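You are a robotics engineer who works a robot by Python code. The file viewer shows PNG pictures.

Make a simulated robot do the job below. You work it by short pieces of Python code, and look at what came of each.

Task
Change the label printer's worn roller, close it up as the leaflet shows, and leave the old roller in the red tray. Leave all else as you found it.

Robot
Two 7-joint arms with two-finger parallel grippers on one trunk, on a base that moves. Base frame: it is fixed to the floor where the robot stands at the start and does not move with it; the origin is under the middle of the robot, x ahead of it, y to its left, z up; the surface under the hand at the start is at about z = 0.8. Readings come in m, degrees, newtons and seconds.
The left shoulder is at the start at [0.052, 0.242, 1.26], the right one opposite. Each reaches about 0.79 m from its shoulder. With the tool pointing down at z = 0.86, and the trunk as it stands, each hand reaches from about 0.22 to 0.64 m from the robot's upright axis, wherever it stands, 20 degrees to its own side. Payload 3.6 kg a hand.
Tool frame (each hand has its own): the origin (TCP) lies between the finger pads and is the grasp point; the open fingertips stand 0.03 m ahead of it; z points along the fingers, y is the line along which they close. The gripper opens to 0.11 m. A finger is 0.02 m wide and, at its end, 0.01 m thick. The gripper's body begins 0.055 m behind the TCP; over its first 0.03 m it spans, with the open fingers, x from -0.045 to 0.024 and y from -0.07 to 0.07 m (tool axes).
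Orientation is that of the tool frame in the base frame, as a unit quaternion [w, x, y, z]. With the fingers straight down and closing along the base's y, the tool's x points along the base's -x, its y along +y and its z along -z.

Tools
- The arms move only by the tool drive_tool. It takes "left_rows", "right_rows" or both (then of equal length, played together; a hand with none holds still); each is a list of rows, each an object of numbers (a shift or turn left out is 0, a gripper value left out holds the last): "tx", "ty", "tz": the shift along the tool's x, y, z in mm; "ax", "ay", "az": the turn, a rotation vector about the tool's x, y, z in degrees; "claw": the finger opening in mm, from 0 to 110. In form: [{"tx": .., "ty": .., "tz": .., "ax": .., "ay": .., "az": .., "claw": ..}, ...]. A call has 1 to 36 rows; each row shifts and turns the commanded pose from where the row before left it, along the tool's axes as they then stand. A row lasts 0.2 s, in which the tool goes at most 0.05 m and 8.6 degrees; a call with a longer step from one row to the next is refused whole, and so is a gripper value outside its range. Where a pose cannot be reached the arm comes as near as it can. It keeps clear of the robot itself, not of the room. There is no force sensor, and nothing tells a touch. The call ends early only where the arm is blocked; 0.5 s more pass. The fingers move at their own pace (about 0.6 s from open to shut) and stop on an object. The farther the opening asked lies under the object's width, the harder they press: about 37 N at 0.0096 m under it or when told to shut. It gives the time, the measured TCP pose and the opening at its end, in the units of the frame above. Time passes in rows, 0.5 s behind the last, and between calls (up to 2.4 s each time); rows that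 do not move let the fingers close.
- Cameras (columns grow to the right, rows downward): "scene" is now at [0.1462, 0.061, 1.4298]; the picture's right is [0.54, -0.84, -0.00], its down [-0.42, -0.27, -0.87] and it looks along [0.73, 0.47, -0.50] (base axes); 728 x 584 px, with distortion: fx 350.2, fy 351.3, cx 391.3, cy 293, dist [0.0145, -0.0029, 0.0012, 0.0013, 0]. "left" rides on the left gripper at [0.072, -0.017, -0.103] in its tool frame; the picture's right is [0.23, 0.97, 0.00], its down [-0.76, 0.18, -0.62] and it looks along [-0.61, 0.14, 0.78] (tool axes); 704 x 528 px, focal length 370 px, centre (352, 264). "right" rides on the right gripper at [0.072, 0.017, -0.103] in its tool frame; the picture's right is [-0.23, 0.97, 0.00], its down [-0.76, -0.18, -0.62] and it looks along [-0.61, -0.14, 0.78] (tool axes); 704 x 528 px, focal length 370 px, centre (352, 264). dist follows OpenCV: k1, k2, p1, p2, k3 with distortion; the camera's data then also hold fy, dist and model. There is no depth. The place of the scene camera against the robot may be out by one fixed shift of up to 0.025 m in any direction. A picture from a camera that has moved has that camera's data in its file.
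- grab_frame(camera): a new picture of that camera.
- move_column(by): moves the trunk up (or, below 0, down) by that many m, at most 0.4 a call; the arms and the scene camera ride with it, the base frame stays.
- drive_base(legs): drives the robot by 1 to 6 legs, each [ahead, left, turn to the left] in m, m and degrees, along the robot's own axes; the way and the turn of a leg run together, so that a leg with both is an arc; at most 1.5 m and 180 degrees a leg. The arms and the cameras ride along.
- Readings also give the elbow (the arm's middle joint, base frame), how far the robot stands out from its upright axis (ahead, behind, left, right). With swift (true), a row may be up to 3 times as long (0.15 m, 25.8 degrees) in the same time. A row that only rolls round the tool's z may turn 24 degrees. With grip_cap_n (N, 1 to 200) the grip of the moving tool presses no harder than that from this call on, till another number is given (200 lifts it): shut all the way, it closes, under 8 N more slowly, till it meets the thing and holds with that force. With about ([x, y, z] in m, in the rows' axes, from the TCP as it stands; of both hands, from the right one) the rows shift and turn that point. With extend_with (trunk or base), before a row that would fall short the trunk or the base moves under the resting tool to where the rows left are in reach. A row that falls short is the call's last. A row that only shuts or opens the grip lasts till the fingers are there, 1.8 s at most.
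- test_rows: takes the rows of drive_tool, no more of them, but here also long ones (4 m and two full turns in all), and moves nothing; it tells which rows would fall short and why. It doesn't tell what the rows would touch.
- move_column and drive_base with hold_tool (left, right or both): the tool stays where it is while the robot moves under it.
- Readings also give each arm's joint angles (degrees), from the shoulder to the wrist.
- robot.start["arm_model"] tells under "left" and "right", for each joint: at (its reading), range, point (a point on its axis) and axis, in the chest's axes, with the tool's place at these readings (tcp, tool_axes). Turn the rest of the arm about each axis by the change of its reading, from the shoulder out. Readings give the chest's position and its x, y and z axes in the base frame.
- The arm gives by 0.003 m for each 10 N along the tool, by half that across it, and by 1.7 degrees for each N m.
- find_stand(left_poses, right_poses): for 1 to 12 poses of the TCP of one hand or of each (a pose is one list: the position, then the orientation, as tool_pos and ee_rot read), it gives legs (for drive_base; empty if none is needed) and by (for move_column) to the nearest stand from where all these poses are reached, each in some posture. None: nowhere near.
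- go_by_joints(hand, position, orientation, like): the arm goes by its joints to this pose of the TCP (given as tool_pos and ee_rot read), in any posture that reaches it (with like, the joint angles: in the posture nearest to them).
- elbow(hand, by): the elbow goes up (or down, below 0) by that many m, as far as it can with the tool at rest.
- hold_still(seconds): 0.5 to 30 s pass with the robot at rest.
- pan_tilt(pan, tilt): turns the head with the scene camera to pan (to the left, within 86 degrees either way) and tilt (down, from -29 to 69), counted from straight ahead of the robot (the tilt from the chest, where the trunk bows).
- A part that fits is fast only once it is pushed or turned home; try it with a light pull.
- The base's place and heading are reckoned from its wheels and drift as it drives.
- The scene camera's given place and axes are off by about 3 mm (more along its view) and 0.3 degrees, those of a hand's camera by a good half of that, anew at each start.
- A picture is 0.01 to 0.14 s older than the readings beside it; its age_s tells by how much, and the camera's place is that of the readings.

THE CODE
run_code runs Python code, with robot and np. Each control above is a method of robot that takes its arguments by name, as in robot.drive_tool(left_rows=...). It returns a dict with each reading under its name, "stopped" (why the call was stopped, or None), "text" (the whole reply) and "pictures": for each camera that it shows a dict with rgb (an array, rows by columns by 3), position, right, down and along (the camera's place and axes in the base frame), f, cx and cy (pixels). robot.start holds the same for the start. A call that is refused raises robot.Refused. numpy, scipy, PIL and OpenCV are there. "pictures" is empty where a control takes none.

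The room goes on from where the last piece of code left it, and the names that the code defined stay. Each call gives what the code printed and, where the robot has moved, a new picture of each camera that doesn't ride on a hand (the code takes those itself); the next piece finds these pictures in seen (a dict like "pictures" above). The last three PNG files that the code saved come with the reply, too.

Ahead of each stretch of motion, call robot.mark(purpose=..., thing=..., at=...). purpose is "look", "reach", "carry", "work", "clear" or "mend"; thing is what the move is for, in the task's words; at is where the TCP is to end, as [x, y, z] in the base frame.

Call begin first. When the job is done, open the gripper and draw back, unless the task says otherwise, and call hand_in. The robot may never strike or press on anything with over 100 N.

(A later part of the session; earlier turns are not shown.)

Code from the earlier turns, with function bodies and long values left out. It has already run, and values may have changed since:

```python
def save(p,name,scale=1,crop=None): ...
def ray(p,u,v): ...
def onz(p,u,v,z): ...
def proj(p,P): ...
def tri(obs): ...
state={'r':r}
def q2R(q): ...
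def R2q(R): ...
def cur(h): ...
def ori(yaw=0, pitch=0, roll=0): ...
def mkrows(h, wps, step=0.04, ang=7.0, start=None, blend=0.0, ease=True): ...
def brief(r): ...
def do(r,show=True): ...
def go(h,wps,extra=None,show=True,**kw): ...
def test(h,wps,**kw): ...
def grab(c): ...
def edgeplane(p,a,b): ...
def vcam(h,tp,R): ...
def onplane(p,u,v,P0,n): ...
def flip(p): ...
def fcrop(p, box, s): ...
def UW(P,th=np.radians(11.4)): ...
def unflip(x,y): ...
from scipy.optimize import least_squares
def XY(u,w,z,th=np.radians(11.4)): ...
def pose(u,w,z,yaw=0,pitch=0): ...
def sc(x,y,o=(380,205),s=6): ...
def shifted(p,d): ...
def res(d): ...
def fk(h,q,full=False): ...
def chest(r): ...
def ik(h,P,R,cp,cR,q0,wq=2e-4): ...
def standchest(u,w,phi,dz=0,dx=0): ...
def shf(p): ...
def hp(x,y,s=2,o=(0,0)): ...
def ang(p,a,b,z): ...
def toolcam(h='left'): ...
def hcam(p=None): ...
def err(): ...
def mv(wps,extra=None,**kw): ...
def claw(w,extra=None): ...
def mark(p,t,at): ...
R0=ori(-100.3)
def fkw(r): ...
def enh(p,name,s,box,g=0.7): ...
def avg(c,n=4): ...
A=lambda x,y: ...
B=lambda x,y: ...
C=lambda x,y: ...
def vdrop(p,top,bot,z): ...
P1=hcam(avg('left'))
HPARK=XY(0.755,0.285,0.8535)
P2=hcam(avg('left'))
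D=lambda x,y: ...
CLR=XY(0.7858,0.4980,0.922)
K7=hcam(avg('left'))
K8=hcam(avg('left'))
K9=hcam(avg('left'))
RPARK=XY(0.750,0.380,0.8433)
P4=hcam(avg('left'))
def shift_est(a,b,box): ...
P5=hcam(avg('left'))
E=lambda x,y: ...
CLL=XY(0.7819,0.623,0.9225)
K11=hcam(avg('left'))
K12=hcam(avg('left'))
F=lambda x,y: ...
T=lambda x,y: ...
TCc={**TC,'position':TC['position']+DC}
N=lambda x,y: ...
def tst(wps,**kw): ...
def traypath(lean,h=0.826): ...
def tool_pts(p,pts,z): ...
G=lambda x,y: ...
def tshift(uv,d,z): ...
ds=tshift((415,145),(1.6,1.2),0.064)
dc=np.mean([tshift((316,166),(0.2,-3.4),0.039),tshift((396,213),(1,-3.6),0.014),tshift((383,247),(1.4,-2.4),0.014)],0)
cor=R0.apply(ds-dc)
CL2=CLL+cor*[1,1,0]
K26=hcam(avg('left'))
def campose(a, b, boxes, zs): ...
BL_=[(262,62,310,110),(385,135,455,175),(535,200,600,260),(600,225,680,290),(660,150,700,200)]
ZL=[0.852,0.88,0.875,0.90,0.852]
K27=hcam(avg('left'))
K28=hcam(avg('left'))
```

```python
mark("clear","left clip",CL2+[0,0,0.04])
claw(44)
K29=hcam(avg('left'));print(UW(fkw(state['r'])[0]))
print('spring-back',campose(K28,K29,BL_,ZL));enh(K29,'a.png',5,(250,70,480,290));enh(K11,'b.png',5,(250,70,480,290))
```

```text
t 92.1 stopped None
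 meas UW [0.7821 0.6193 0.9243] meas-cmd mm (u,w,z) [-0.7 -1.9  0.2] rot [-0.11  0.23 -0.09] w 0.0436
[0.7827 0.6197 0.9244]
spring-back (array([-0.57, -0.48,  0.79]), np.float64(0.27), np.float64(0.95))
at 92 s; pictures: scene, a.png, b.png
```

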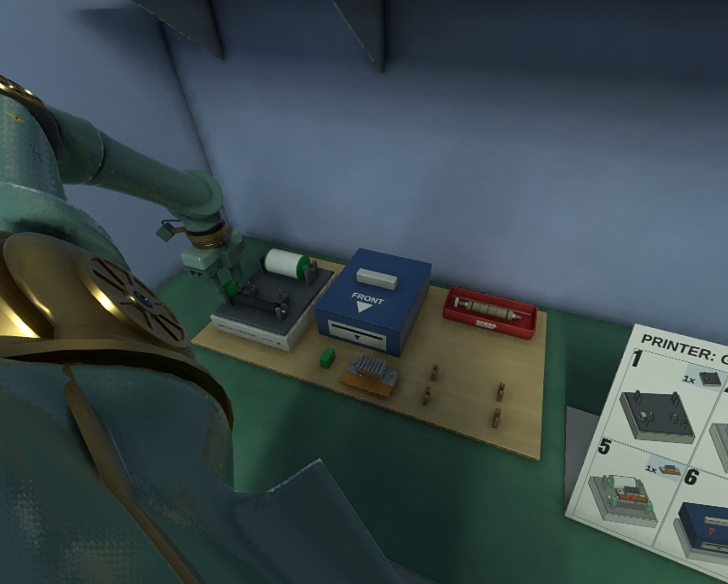

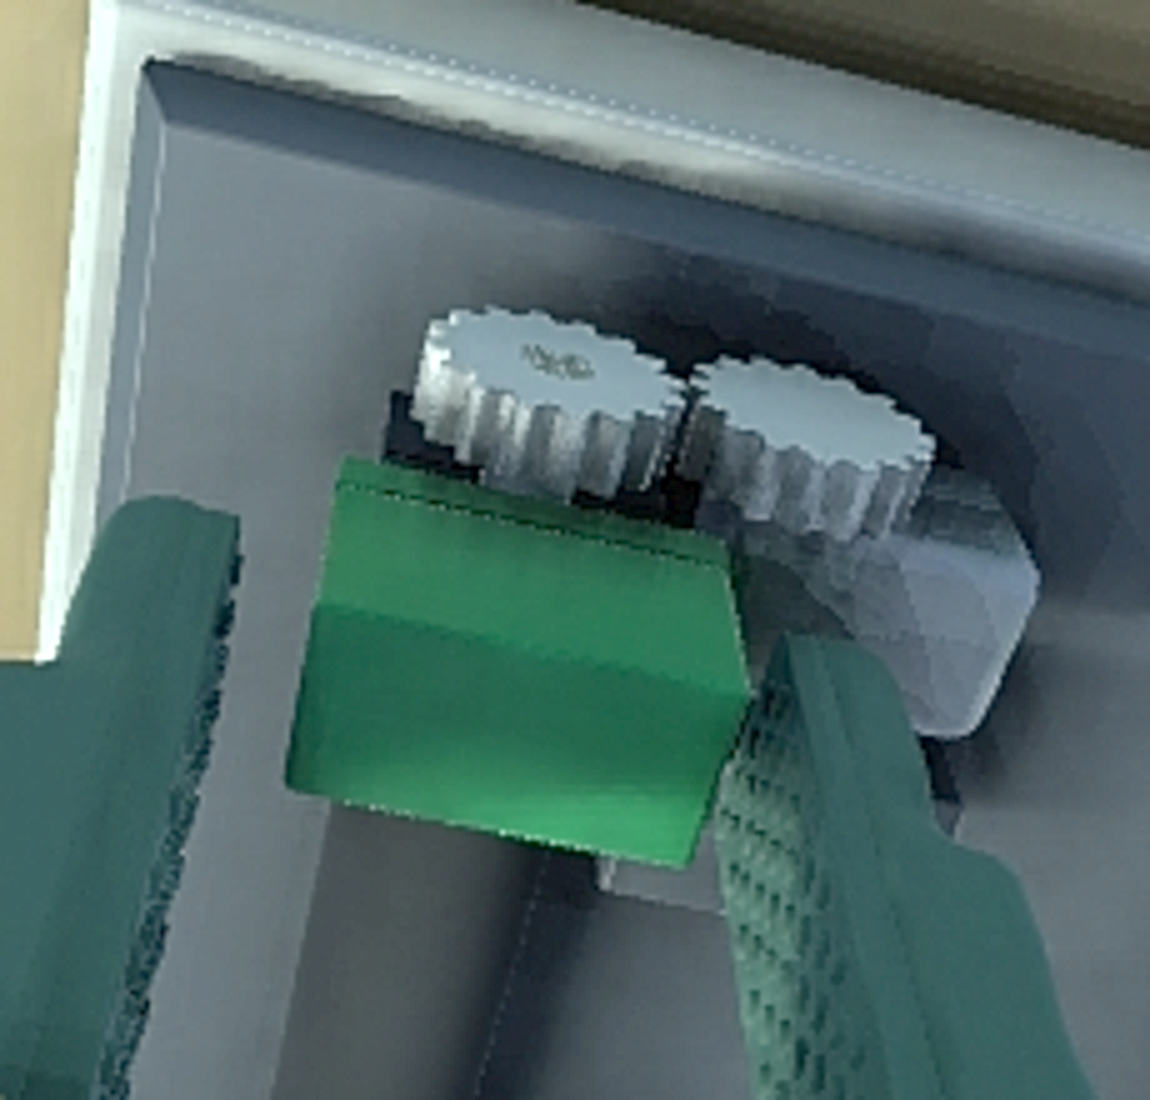

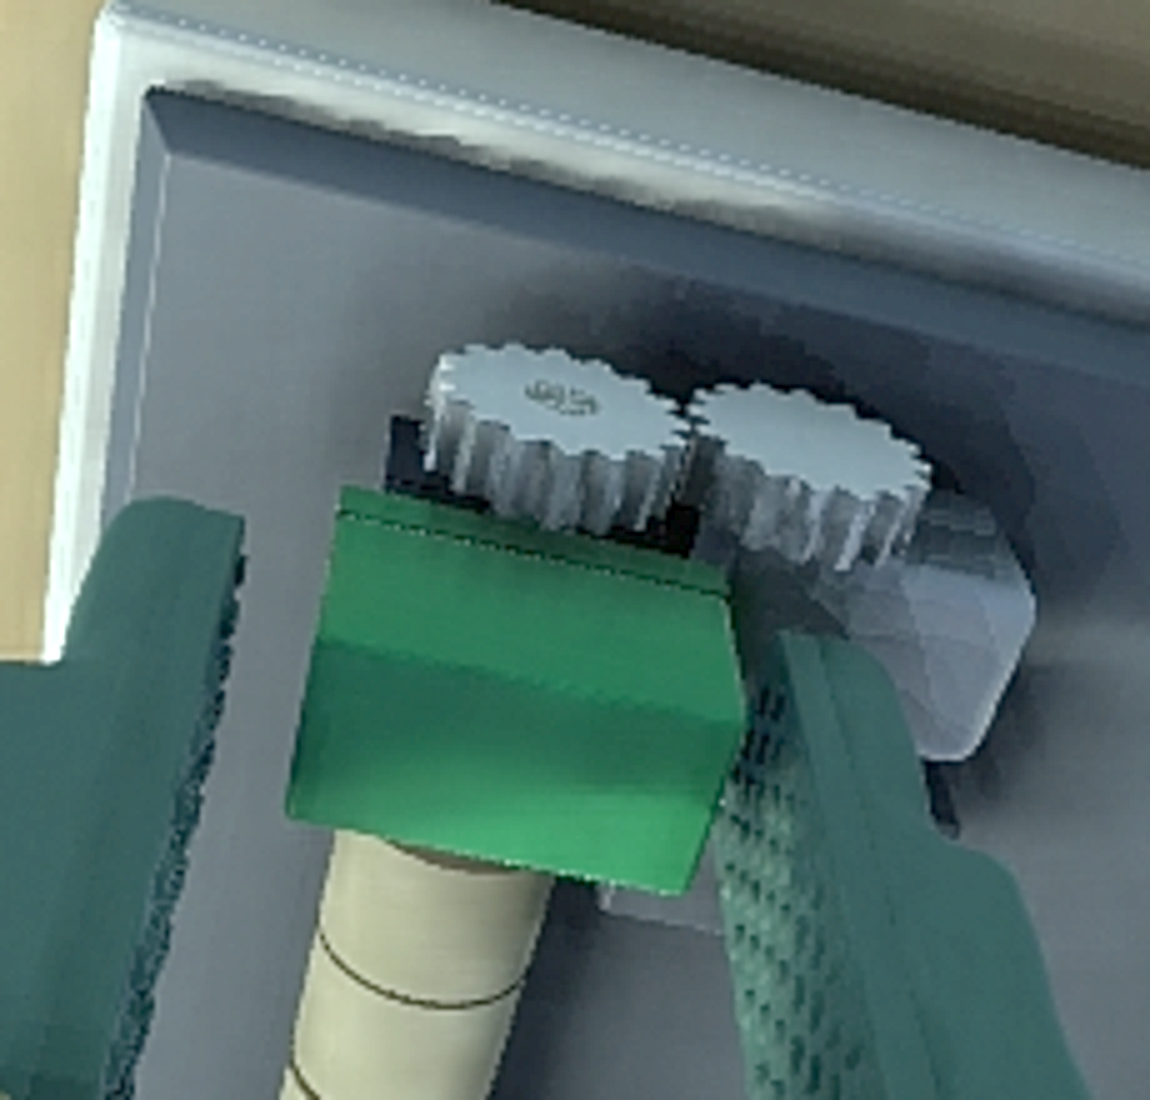

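```python
RP=RPARK+XY(0.0,0.0003,0.0003)
mv([(CL2+[0,0,0.038],R0,44)],step=0.04,ease=False) if False else None
mark("reach","right clip",RP)
mv([(CL2+[0,0,0.045],R0,44),(XY(0.755,0.41,0.96),R0,45),(RP+[0,0,0.06],R0,45),(RP+[0,0,0.012],R0,45),(RP,R0,45)],blend=0.4,step=0.04)
P9=hcam(avg('left'));enh(P9,'a.png',5,(260,140,440,300));enh(P4,'b.png',5,(260,140,440,300))
print(shift_est(P5,P9,(305,165,405,255)))
```

```text
t 94.8 rows 11 stopped None j [8.6, 83.3, -42.3, 102.9, 89.7, -64.2, -21.2] chest [0.2867, 0.0224, 1.2639]
 meas UW [0.7481 0.3779 0.844 ] meas-cmd mm (u,w,z) [-1.9 -2.4  0.4] rot [ 0.14  0.18 -0.09] w 0.0448
[2.9204 1.1459 0.9187]
at 95 s; pictures: scene, a.png, b.png
```

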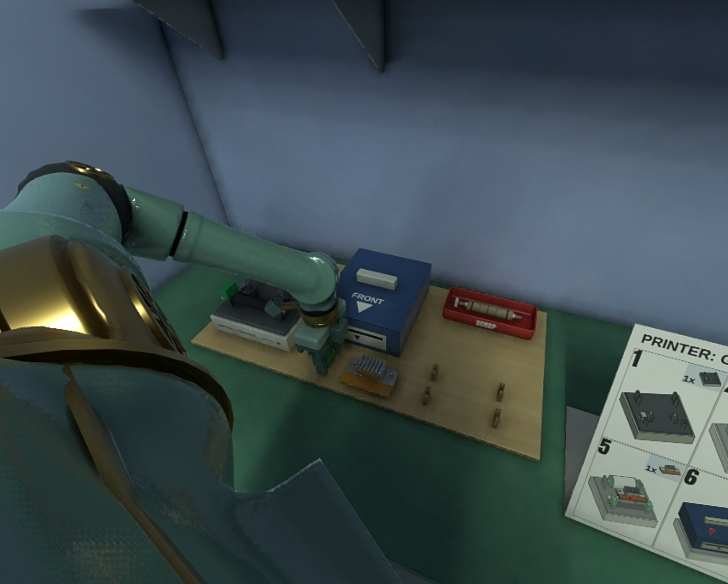

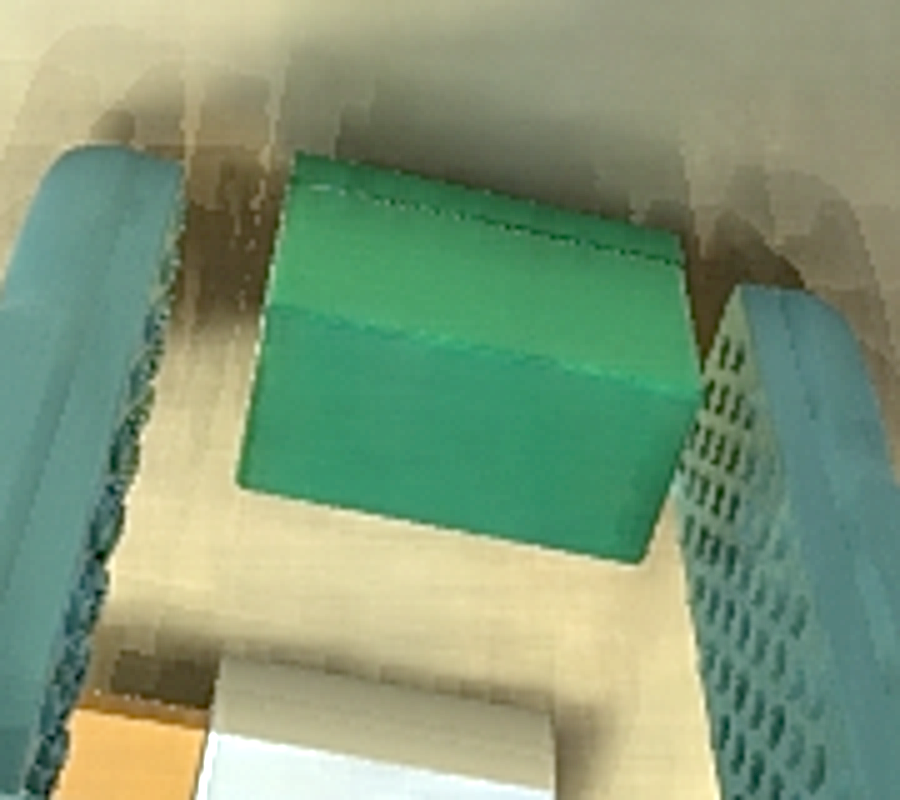

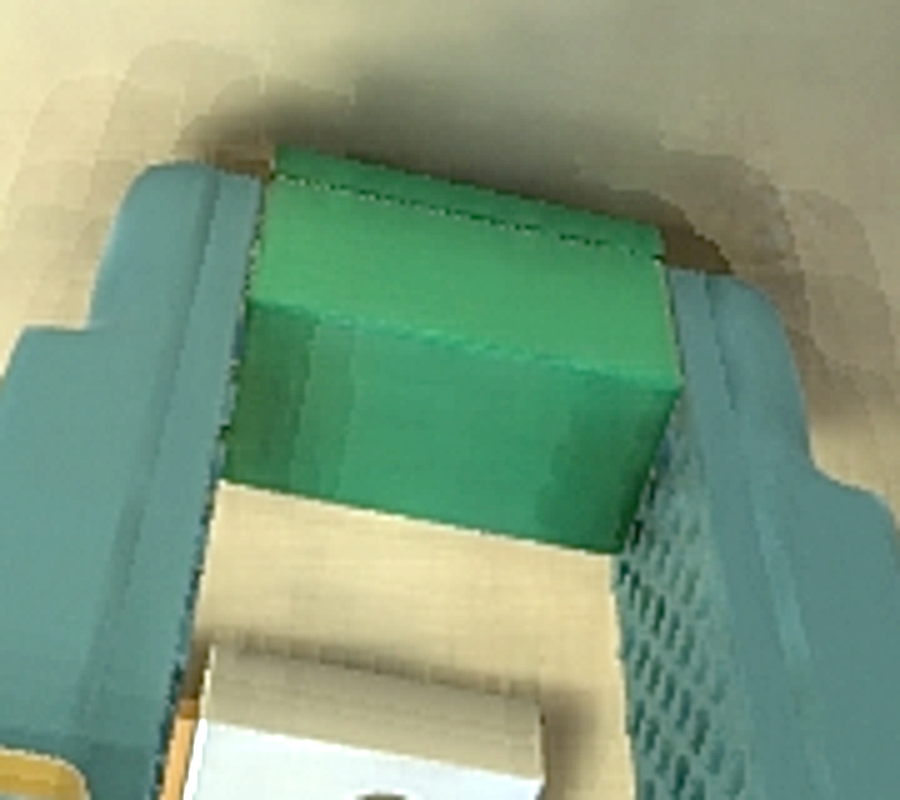

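```python
claw(0)
assert 0.030<state['r']['left_width']<0.034
mark("carry","right clip",CLR)
CR1=CLR+XY(0.0008,0,0)
mv([(RP+[0,0,0.06],R0),(XY(0.76,0.41,0.955),R0),(CR1+[0,0,0.042],R0),(CR1+[0,0,0.022],R0)],blend=0.4,step=0.035)
K30=hcam(avg('left'));print(UW(K30['tp']),UW(fkw(state['r'])[0]));enh(K30,'a.png',5,(250,90,480,290))
BR_=[(420,120,470,165),(255,150,285,185),(520,180,600,250),(560,225,660,280),(395,92,430,125)];ZR=[0.89,0.851,0.87,0.90,0.87]
for b in BR_: print(b,shift_est(K9,K30,b))
print(campose(K9,K30,BR_,ZR),'clip',shift_est(K9,K30,(312,172,396,250)))
```

```text
t 95.3 stopped None
 meas UW [0.7499 0.378  0.8428] meas-cmd mm (u,w,z) [-0.1 -2.3 -0.8] rot [ 0.13  0.34 -0.09] w 0.0319
t 97.4 rows 8 stopped None j [14.7, 104.1, -51.3, 94.2, 120.2, -57.6, -53.6] chest [0.2868, 0.0224, 1.2638]
 meas UW [0.7861 0.4969 0.9453] meas-cmd mm (u,w,z) [-0.5 -1.1  1.3] rot [ 0.13  0.34 -0.09] w 0.0319
[0.7862 0.498  0.9433] [0.7853 0.4966 0.9452]
(420, 120, 470, 165) [0.0801 2.1689 0.9138]
(255, 150, 285, 185) [0.3515 1.8455 0.9378]
(520, 180, 600, 250) [-0.3201  1.9376  0.9657]
(560, 225, 660, 280) [-0.7324  1.6022  0.9578]
(395, 92, 430, 125) [0.099  2.4941 0.978 ]
(array([-0.39,  0.98, -0.08]), np.float64(0.27), np.float64(0.91)) clip [0.4762 0.8639 0.9426]
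at 97 s; pictures: scene, a.png
```

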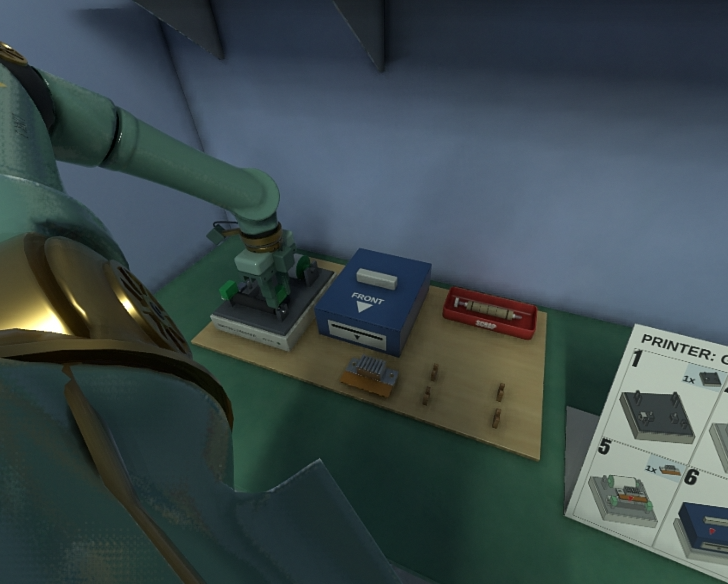

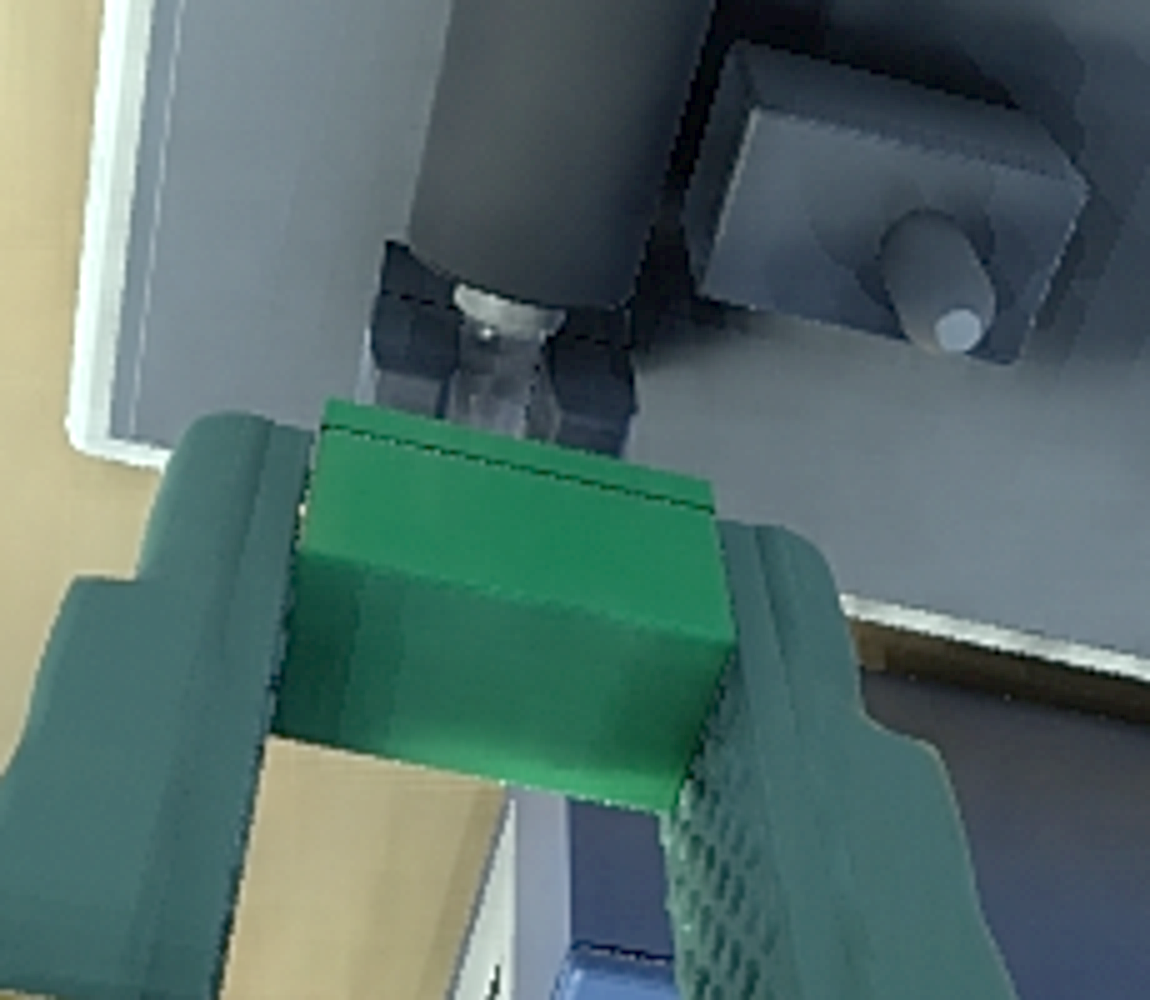

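```python
CR2=CR1+XY(0.0001,-0.0006,0)
mark("work","right clip",CR2)
mv([(CR2+[0,0,0.017],R0),(CR2,R0)],step=0.004)
K31=hcam(avg('left'))
BR8=[(428,140,475,190),(250,175,272,202),(535,195,600,260),(590,240,680,290),(398,105,440,140)]
t,res_,c=campose(K8,K31,BR8,ZR);print('vs old seat',t,res_,c)
assert t[2]<2.5 and c>0.8
mv([(CR2-[0,0,0.007],R0)],step=0.002)
K32=hcam(avg('left'));print('pressed vs old seat',campose(K8,K32,BR8,ZR),UW(fkw(state['r'])[0]))
mv([(CR2+[0,0,0.002],R0)],step=0.003)
K33=hcam(avg('left'));print('pulled vs pressed',campose(K32,K33,BR8,ZR),'vs old',campose(K8,K33,BR8,ZR),UW(fkw(state['r'])[0]),'clip',shift_est(K30,K33,(316,172,390,244)))
enh(K33,'a.png',5,(250,90,480,290));enh(K8,'b.png',5,(250,90,480,290))
```

```text
t 99.2 rows 7 stopped None j [13.8, 100.8, -51.2, 92.2, 117.5, -56.6, -53.3] chest [0.2866, 0.0224, 1.2639]
 meas UW [0.7864 0.4968 0.9228] meas-cmd mm (u,w,z) [-0.3 -0.6  0.8] rot [ 0.04  0.41 -0.09] w 0.0319
vs old seat [ 0.25 -0.15 -0.84] 0.5 0.94
t 100.4 rows 5 stopped None j [13.7, 100.4, -51.3, 92.0, 117.1, -56.3, -53.2] chest [0.2847, 0.0238, 1.2643]
 meas UW [0.7843 0.4951 0.9219] meas-cmd mm (u,w,z) [-2.4 -2.3  6.9] rot [ 0.22  0.27 -0.09] w 0.0319
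pressed vs old seat (array([-0.46, -0.45, -2.7 ]), np.float64(1.5), np.float64(0.91)) [0.7839 0.4969 0.9216]
t 101.9 rows 5 stopped None j [13.9, 101.0, -51.3, 92.3, 117.7, -56.6, -53.3] chest [0.2852, 0.0242, 1.2638]
 meas UW [0.7862 0.4958 0.9248] meas-cmd mm (u,w,z) [-0.5 -1.6  0.8] rot [ 0.2   0.43 -0.09] w 0.0319
pulled vs pressed (array([0.84, 0.09, 2.93]), np.float64(0.41), np.float64(0.92)) vs old (array([ 0.46, -0.2 ,  0.56]), np.float64(0.44), np.float64(0.92)) [0.7841 0.4975 0.9246] clip [-0.1312  0.2197  0.6732]
at 102 s; pictures: scene, a.png, b.png
```

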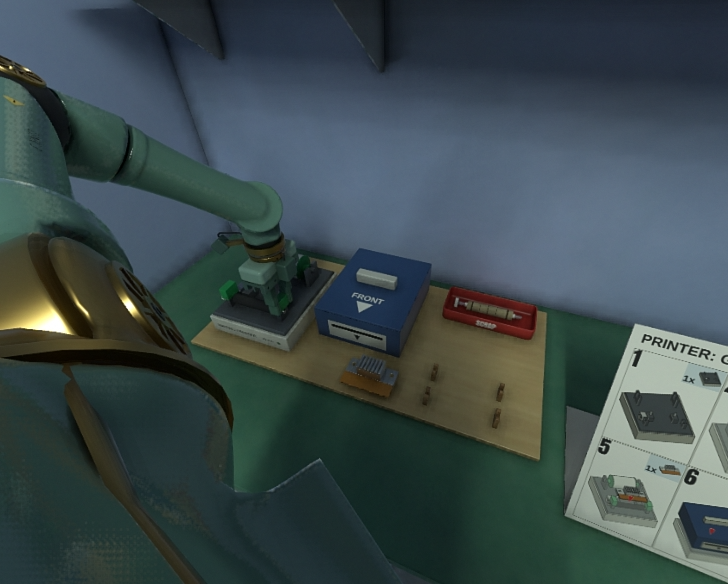

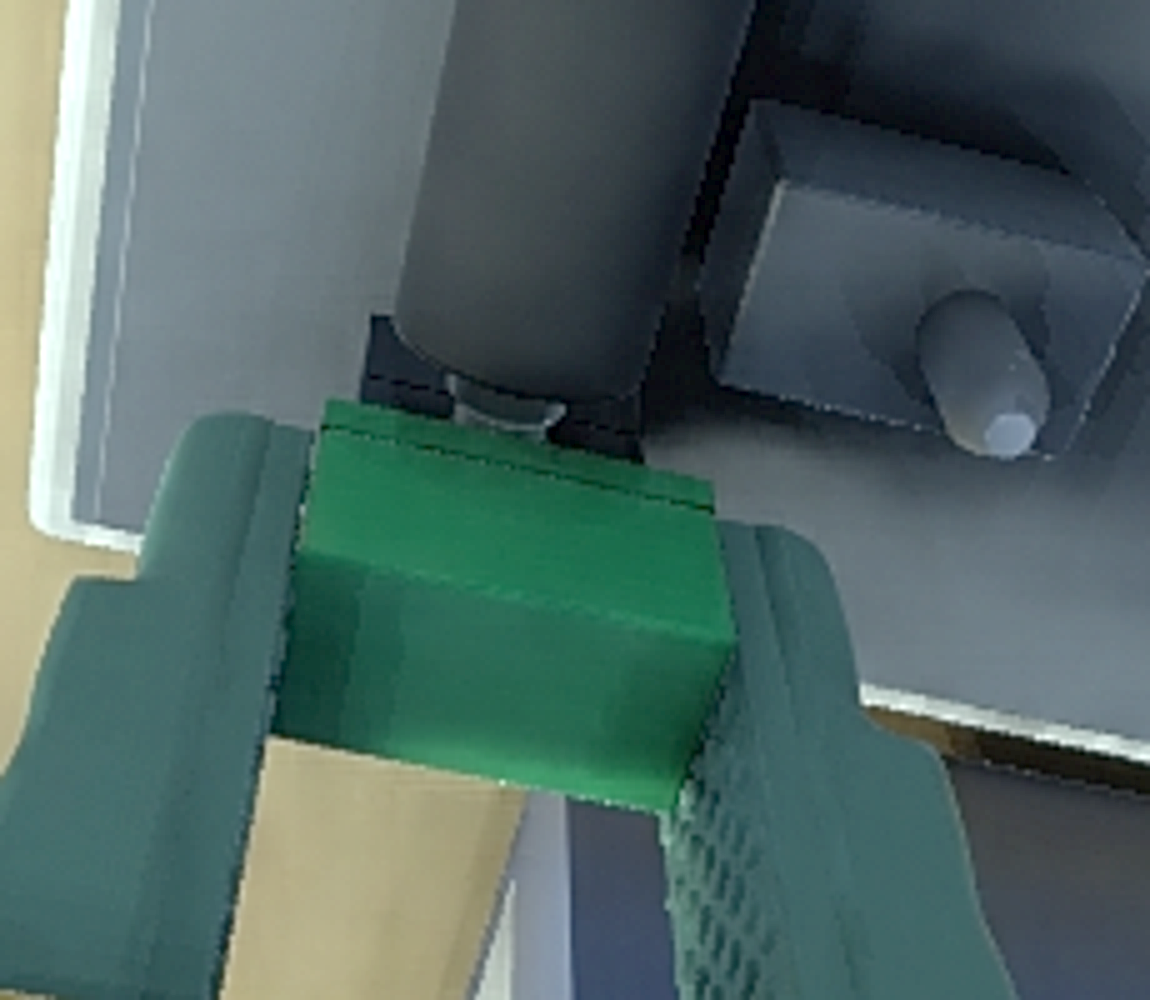

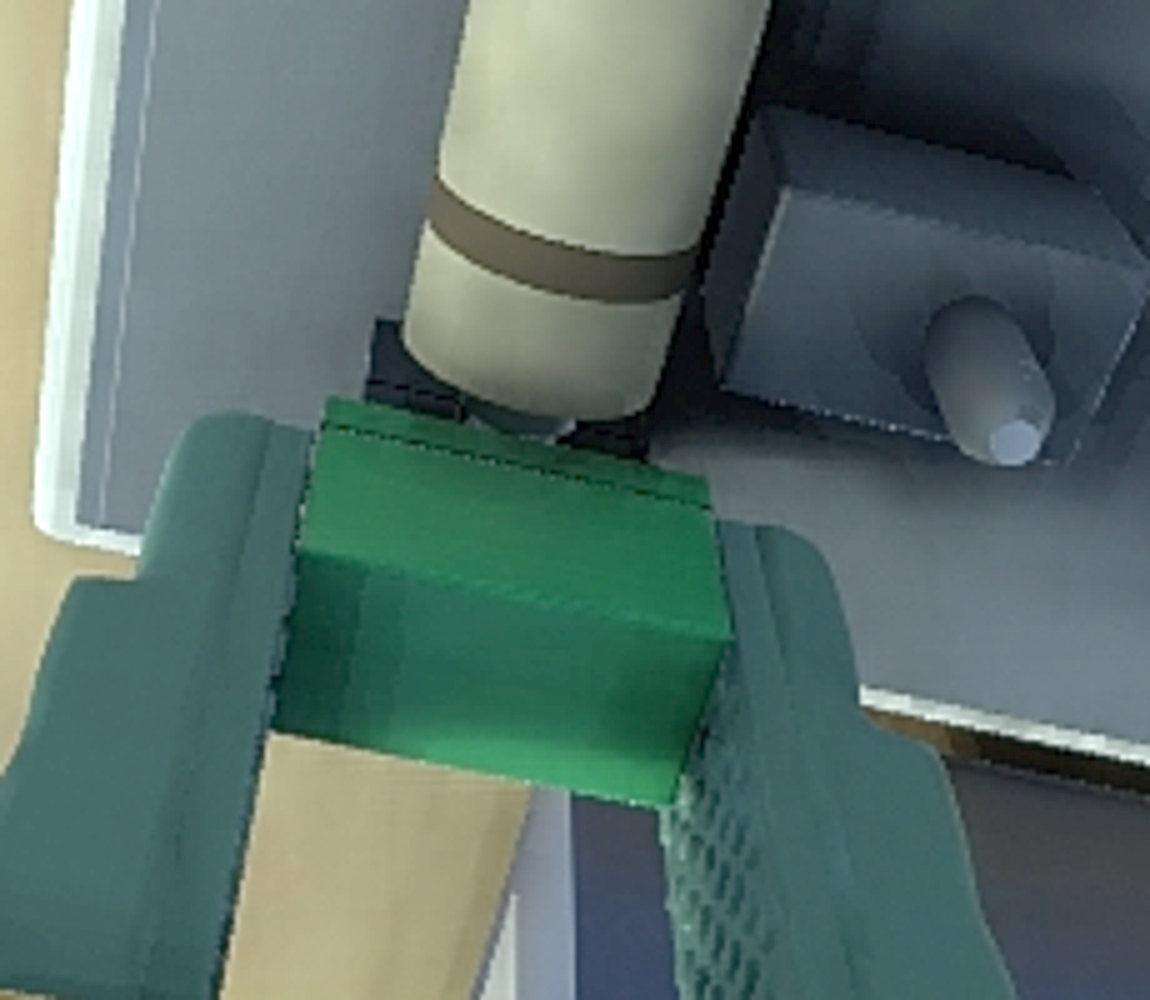

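```python
enh(K32,'a.png',5,(250,90,480,290));enh(K31,'b.png',5,(250,90,480,290));enh(K7,'c.png',5,(250,90,480,290))
for n,K in(('K7',K7),('K31',K31),('K32',K32),('K33',K33)):
    print(n,[np.round(shift_est(K8,K,b),1).tolist() for b in BR8],'clip',shift_est(K8,K,(312,168,396,250)))
```

```text
K7 [[-0.1, 0.9, 0.9], [0.1, -6.0, 0.7], [-0.8, -0.1, 1.0], [-0.5, 0.1, 1.0], [0.0, 0.3, 1.0]] clip [-4.357  -1.8008  0.8821]
K31 [[0.0, 0.3, 0.9], [-0.9, 0.8, 1.0], [0.9, 1.0, 1.0], [0.5, 0.4, 0.9], [-0.3, -0.1, 1.0]] clip [0.1111 0.939  0.934 ]
K32 [[2.9, 2.1, 0.9], [-0.4, 2.6, 0.9], [5.3, 2.9, 1.0], [4.6, 2.2, 0.9], [2.0, 1.4, 0.9]] clip [0.2206 0.9694 0.9405]
K33 [[-1.0, -1.5, 0.9], [-0.9, -0.7, 1.0], [-1.3, -0.9, 1.0], [-1.3, -1.8, 0.9], [-1.1, -1.2, 1.0]] clip [0.0407 0.9071 0.9249]
at 102 s; pictures: a.png, b.png, c.png
```

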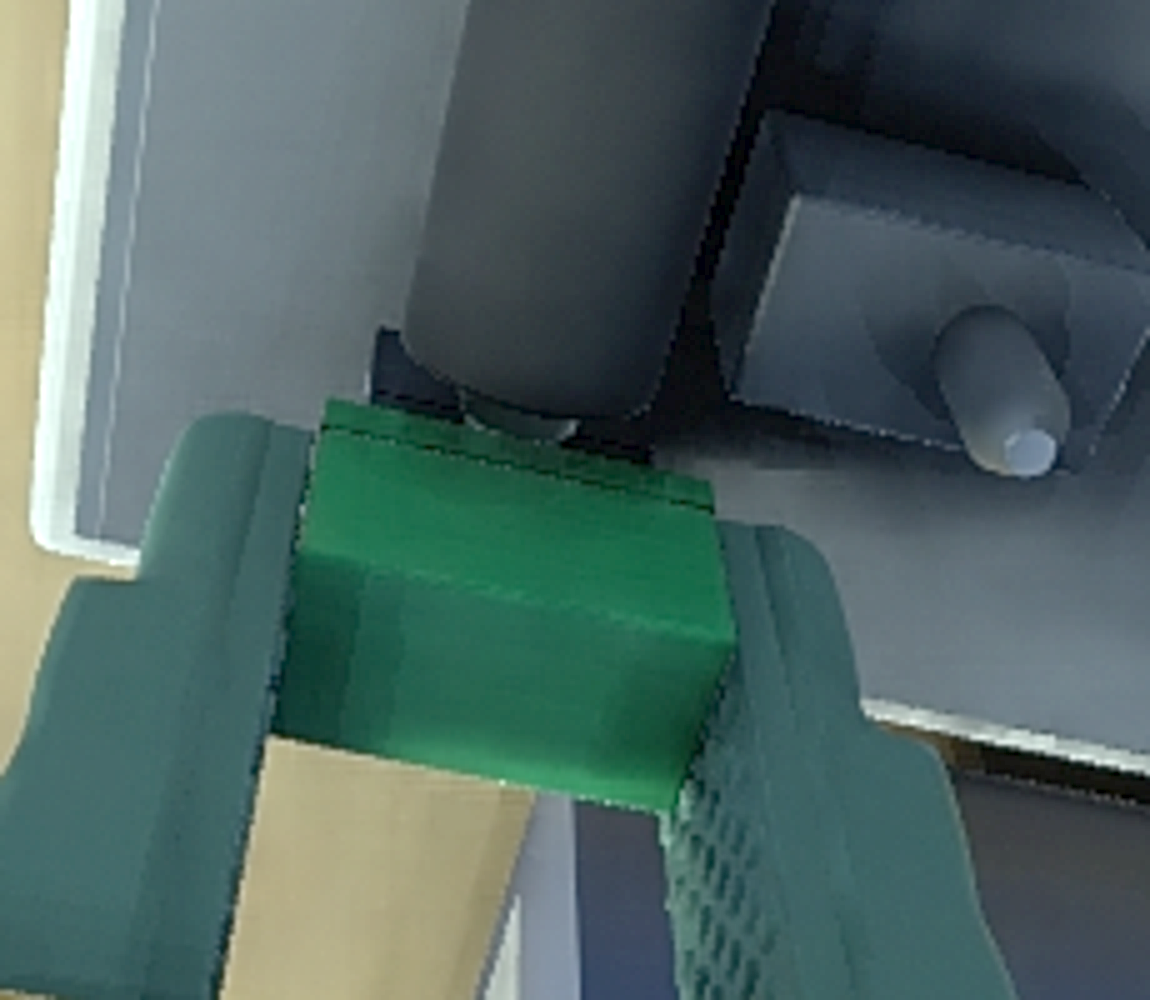

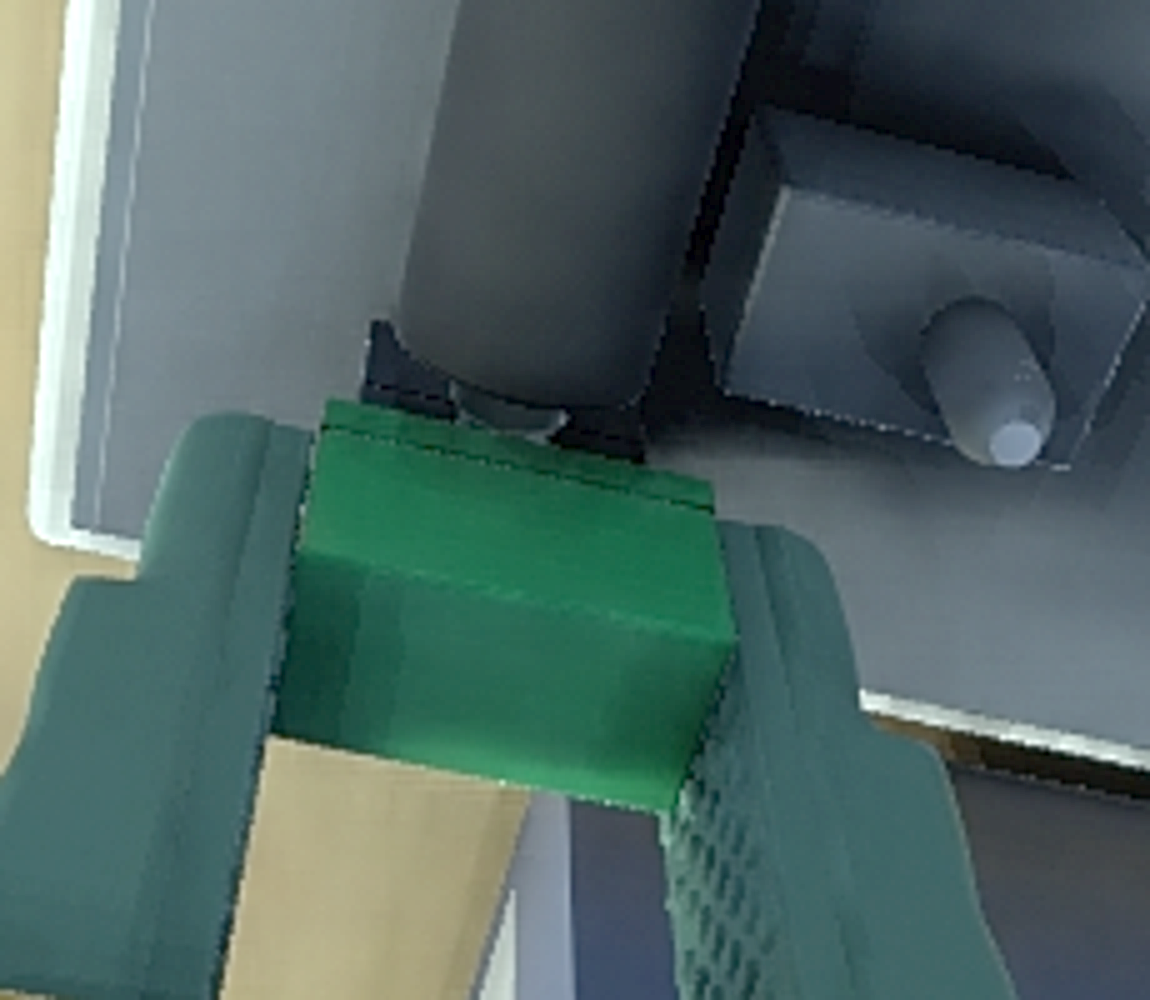

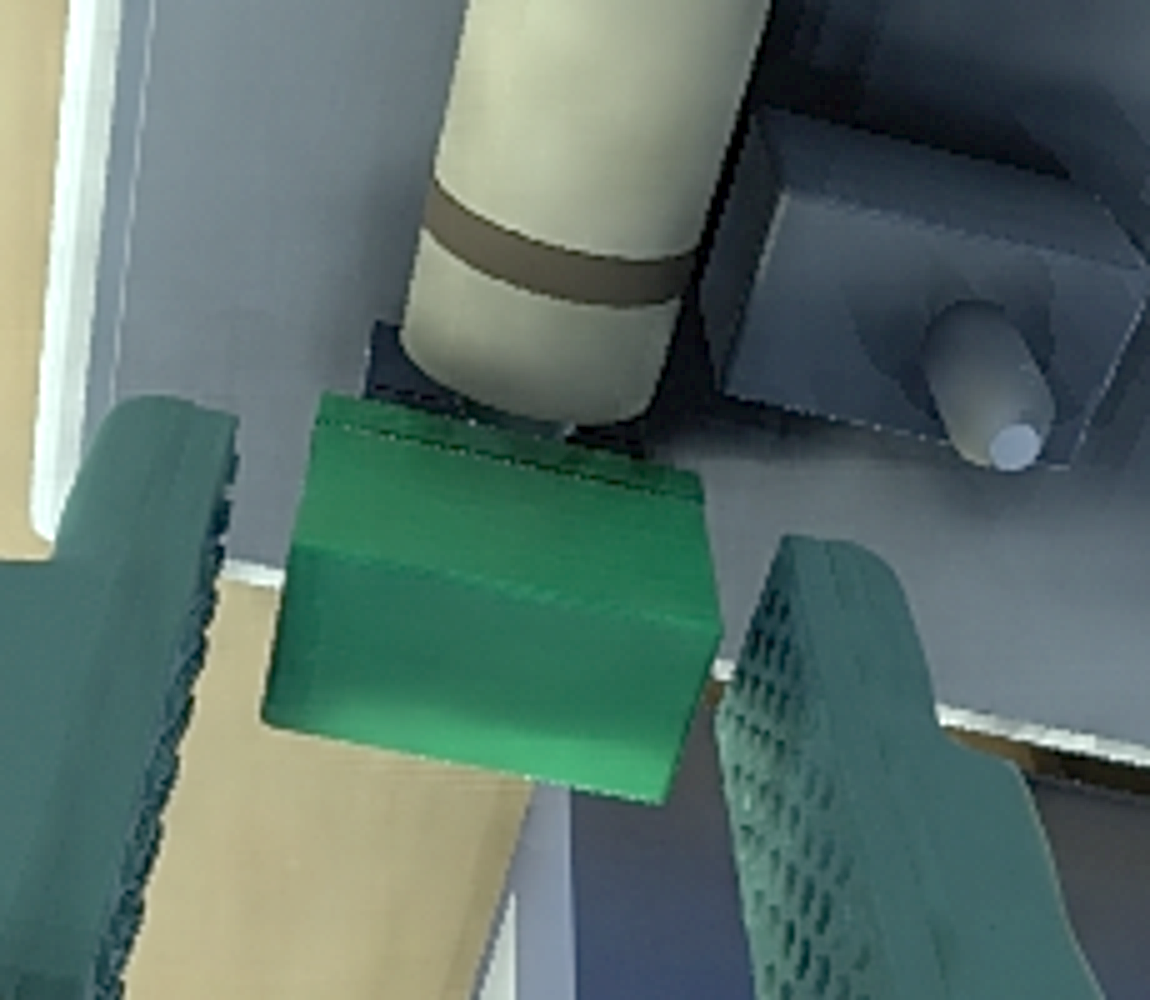

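```python
CR3=CR2+XY(-0.0006,-0.0002,-0.0016)
mark("mend","right clip",CR3)
mv([(CR2+[0,0,0.02],R0),(CR3+[0,0,0.012],R0),(CR3+[0,0,0.001],R0)],step=0.006)
K34=hcam(avg('left'));t,res_,c=campose(K32,K34,BR8,ZR);print('vs pressed before',t,res_,c,UW(fkw(state['r'])[0]))
assert t[2]<3.5 and c>0.8
mark("work","right clip",CR3-[0,0,0.0075])
mv([(CR3-[0,0,0.0075],R0)],step=0.002)
K35=hcam(avg('left'));print('pressed vs pressed before',campose(K32,K35,BR8,ZR),UW(fkw(state['r'])[0]))
mv([(CR3+[0,0,0.002],R0)],step=0.003)
K36=hcam(avg('left'));print('pulled vs pressed',campose(K35,K36,BR8,ZR),'vs free at +1mm',campose(K34,K36,BR8,ZR),UW(fkw(state['r'])[0]),'clip',shift_est(K33,K36,(316,172,390,244)))
```

```text
t 103.7 rows 8 stopped None j [13.8, 100.9, -51.4, 92.4, 117.3, -56.2, -53.3] chest [0.2851, 0.0241, 1.2638]
 meas UW [0.7854 0.4963 0.9219] meas-cmd mm (u,w,z) [-0.7 -0.9  0.5] rot [ 0.2   0.43 -0.09] w 0.0319
vs pressed before [0.15 0.23 1.16] 0.36 0.95 [0.7836 0.4971 0.9231]
t 105.1 rows 6 stopped None j [13.7, 100.4, -51.3, 91.9, 117.1, -56.3, -53.3] chest [0.2846, 0.0226, 1.2638]
 meas UW [0.7853 0.4969 0.9219] meas-cmd mm (u,w,z) [-0.8 -0.3  9. ] rot [ 0.22  0.27 -0.09] w 0.0319
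pressed vs pressed before (array([-0.02, -0.  ,  0.  ]), np.float64(0.04), np.float64(1.0)) [0.7844 0.4965 0.9215]
t 106.3 rows 5 stopped None j [13.7, 100.8, -51.5, 92.4, 117.2, -56.0, -53.3] chest [0.2867, 0.0216, 1.2638]
 meas UW [0.7854 0.497  0.9219] meas-cmd mm (u,w,z) [-0.7 -0.2 -0.5] rot [ 0.2   0.43 -0.09] w 0.0319
pulled vs pressed (array([-0.03,  0.02,  0.05]), np.float64(0.19), np.float64(0.98)) vs free at +1mm (array([-0.23, -0.2 , -1.07]), np.float64(0.36), np.float64(0.94)) [0.7849 0.4948 0.9214] clip [0.1165 0.0835 0.939 ]
at 106 s; pictures: scene
```

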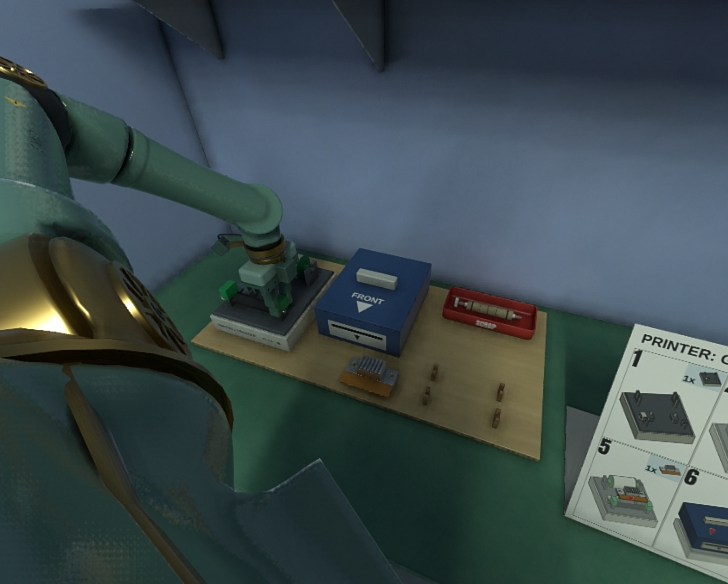

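```python
mark("clear","right clip",CR3+[0,0,0.04])
claw(44)
K37=hcam(avg('left'));print('spring-back',campose(K36,K37,BR8,ZR),'vs first',campose(K7,K37,BR8,ZR),'clip vs first',shift_est(K7,K37,(298,165,400,255)))
print([np.round(shift_est(K7,K37,b),1).tolist() for b in BR8])
enh(K37,'a.png',5,(250,90,480,290))
```

```text
t 106.9 stopped None
 meas UW [0.7867 0.4964 0.9236] meas-cmd mm (u,w,z) [ 0.6 -0.8  1.2] rot [ 0.13  0.34 -0.09] w 0.0441
spring-back (array([ 0.77, -0.52,  3.04]), np.float64(7.31), np.float64(0.76)) vs first (array([ 0.2 , -0.57,  0.3 ]), np.float64(1.09), np.float64(0.92)) clip vs first [-0.3194 -1.7557  0.9452]
[[-0.1, -2.1, 0.9], [-0.1, -0.3, 1.0], [0.1, -1.0, 1.0], [0.1, -2.1, 0.9], [-0.2, -2.1, 1.0]]
at 107 s; pictures: scene, a.png
```

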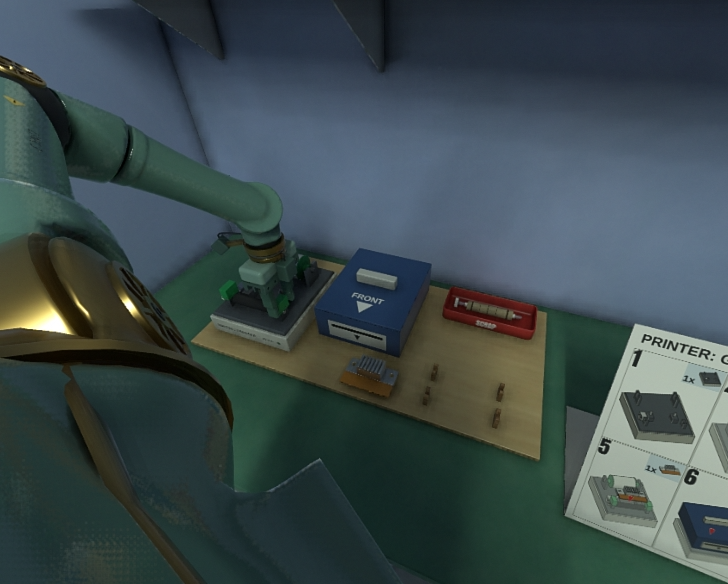

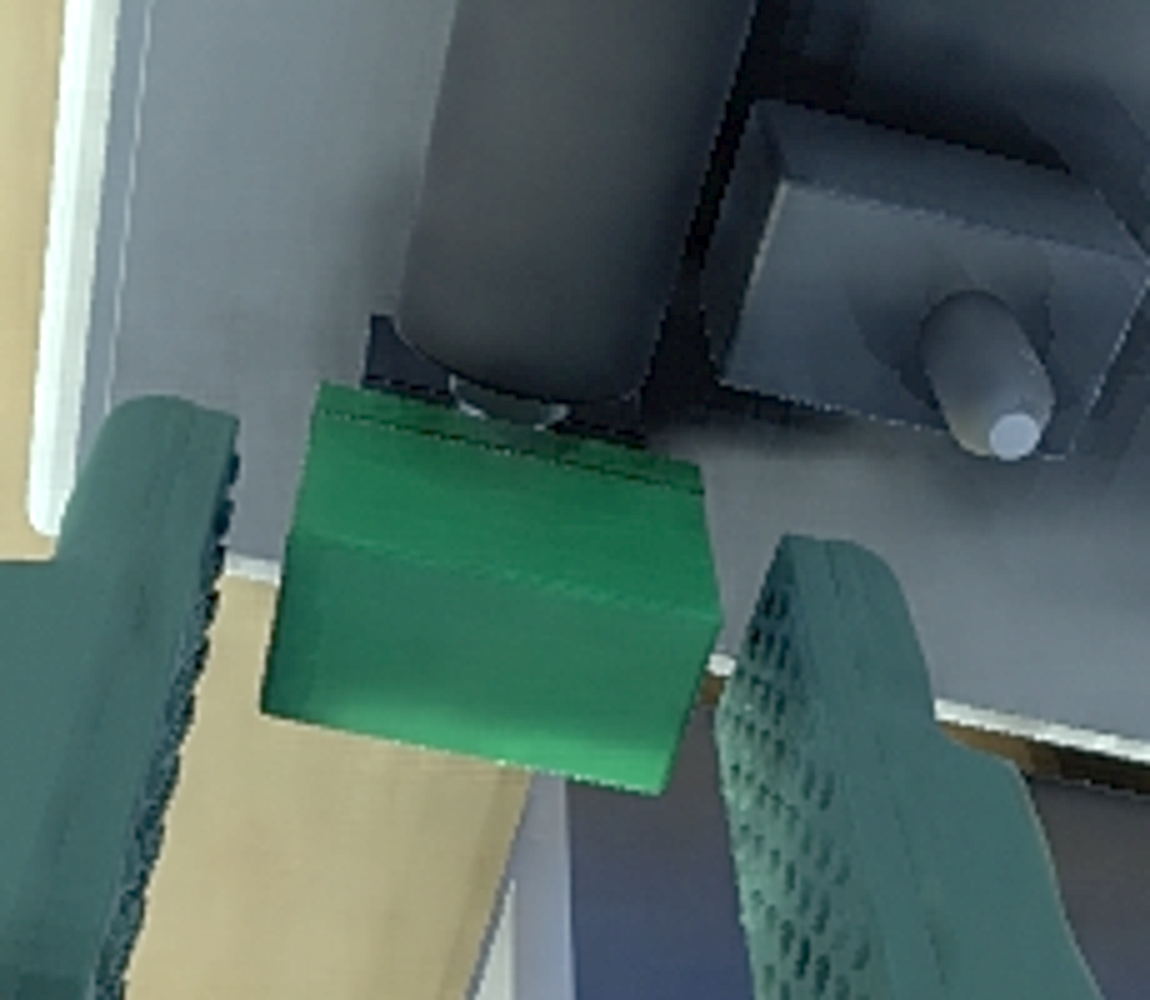

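```python
HP=HPARK+XY(0.0005,0.0003,0.0005)
mark("reach","print head",HP)
mv([(CR3+[0,0,0.045],R0,44),(XY(0.76,0.32,0.955),R0,46),(HP+[0,0,0.055],R0,46),(HP+[0,0,0.012],R0,46),(HP,R0,46)],blend=0.4,step=0.04)
P10=hcam(avg('left'));enh(P10,'a.png',2,(0,0,704,350))
for b in[(360,70,435,125),(255,32,345,70),(320,150,412,270)]: print(shift_est(P2,P10,b),shift_est(P1,P10,b))
```

```text
t 109.4 rows 10 stopped None j [14.6, 66.7, -34.4, 106.1, 87.1, -90.2, -4.3] chest [0.2859, 0.0228, 1.2643]
 meas UW [0.753  0.2819 0.8553] meas-cmd mm (u,w,z) [-2.5 -3.4  1.3] rot [ 0.13  0.34 -0.09] w 0.0457
[ 1.9378 -2.0865  0.9873] [ 1.1094 -0.3685  0.9871]
[ 1.4536 -2.8484  0.9468] [ 0.9502 -0.9855  0.9849]
[ 1.5671 -0.8973  0.9209] [0.9586 0.183  0.8333]
at 109 s; pictures: scene, a.png
```

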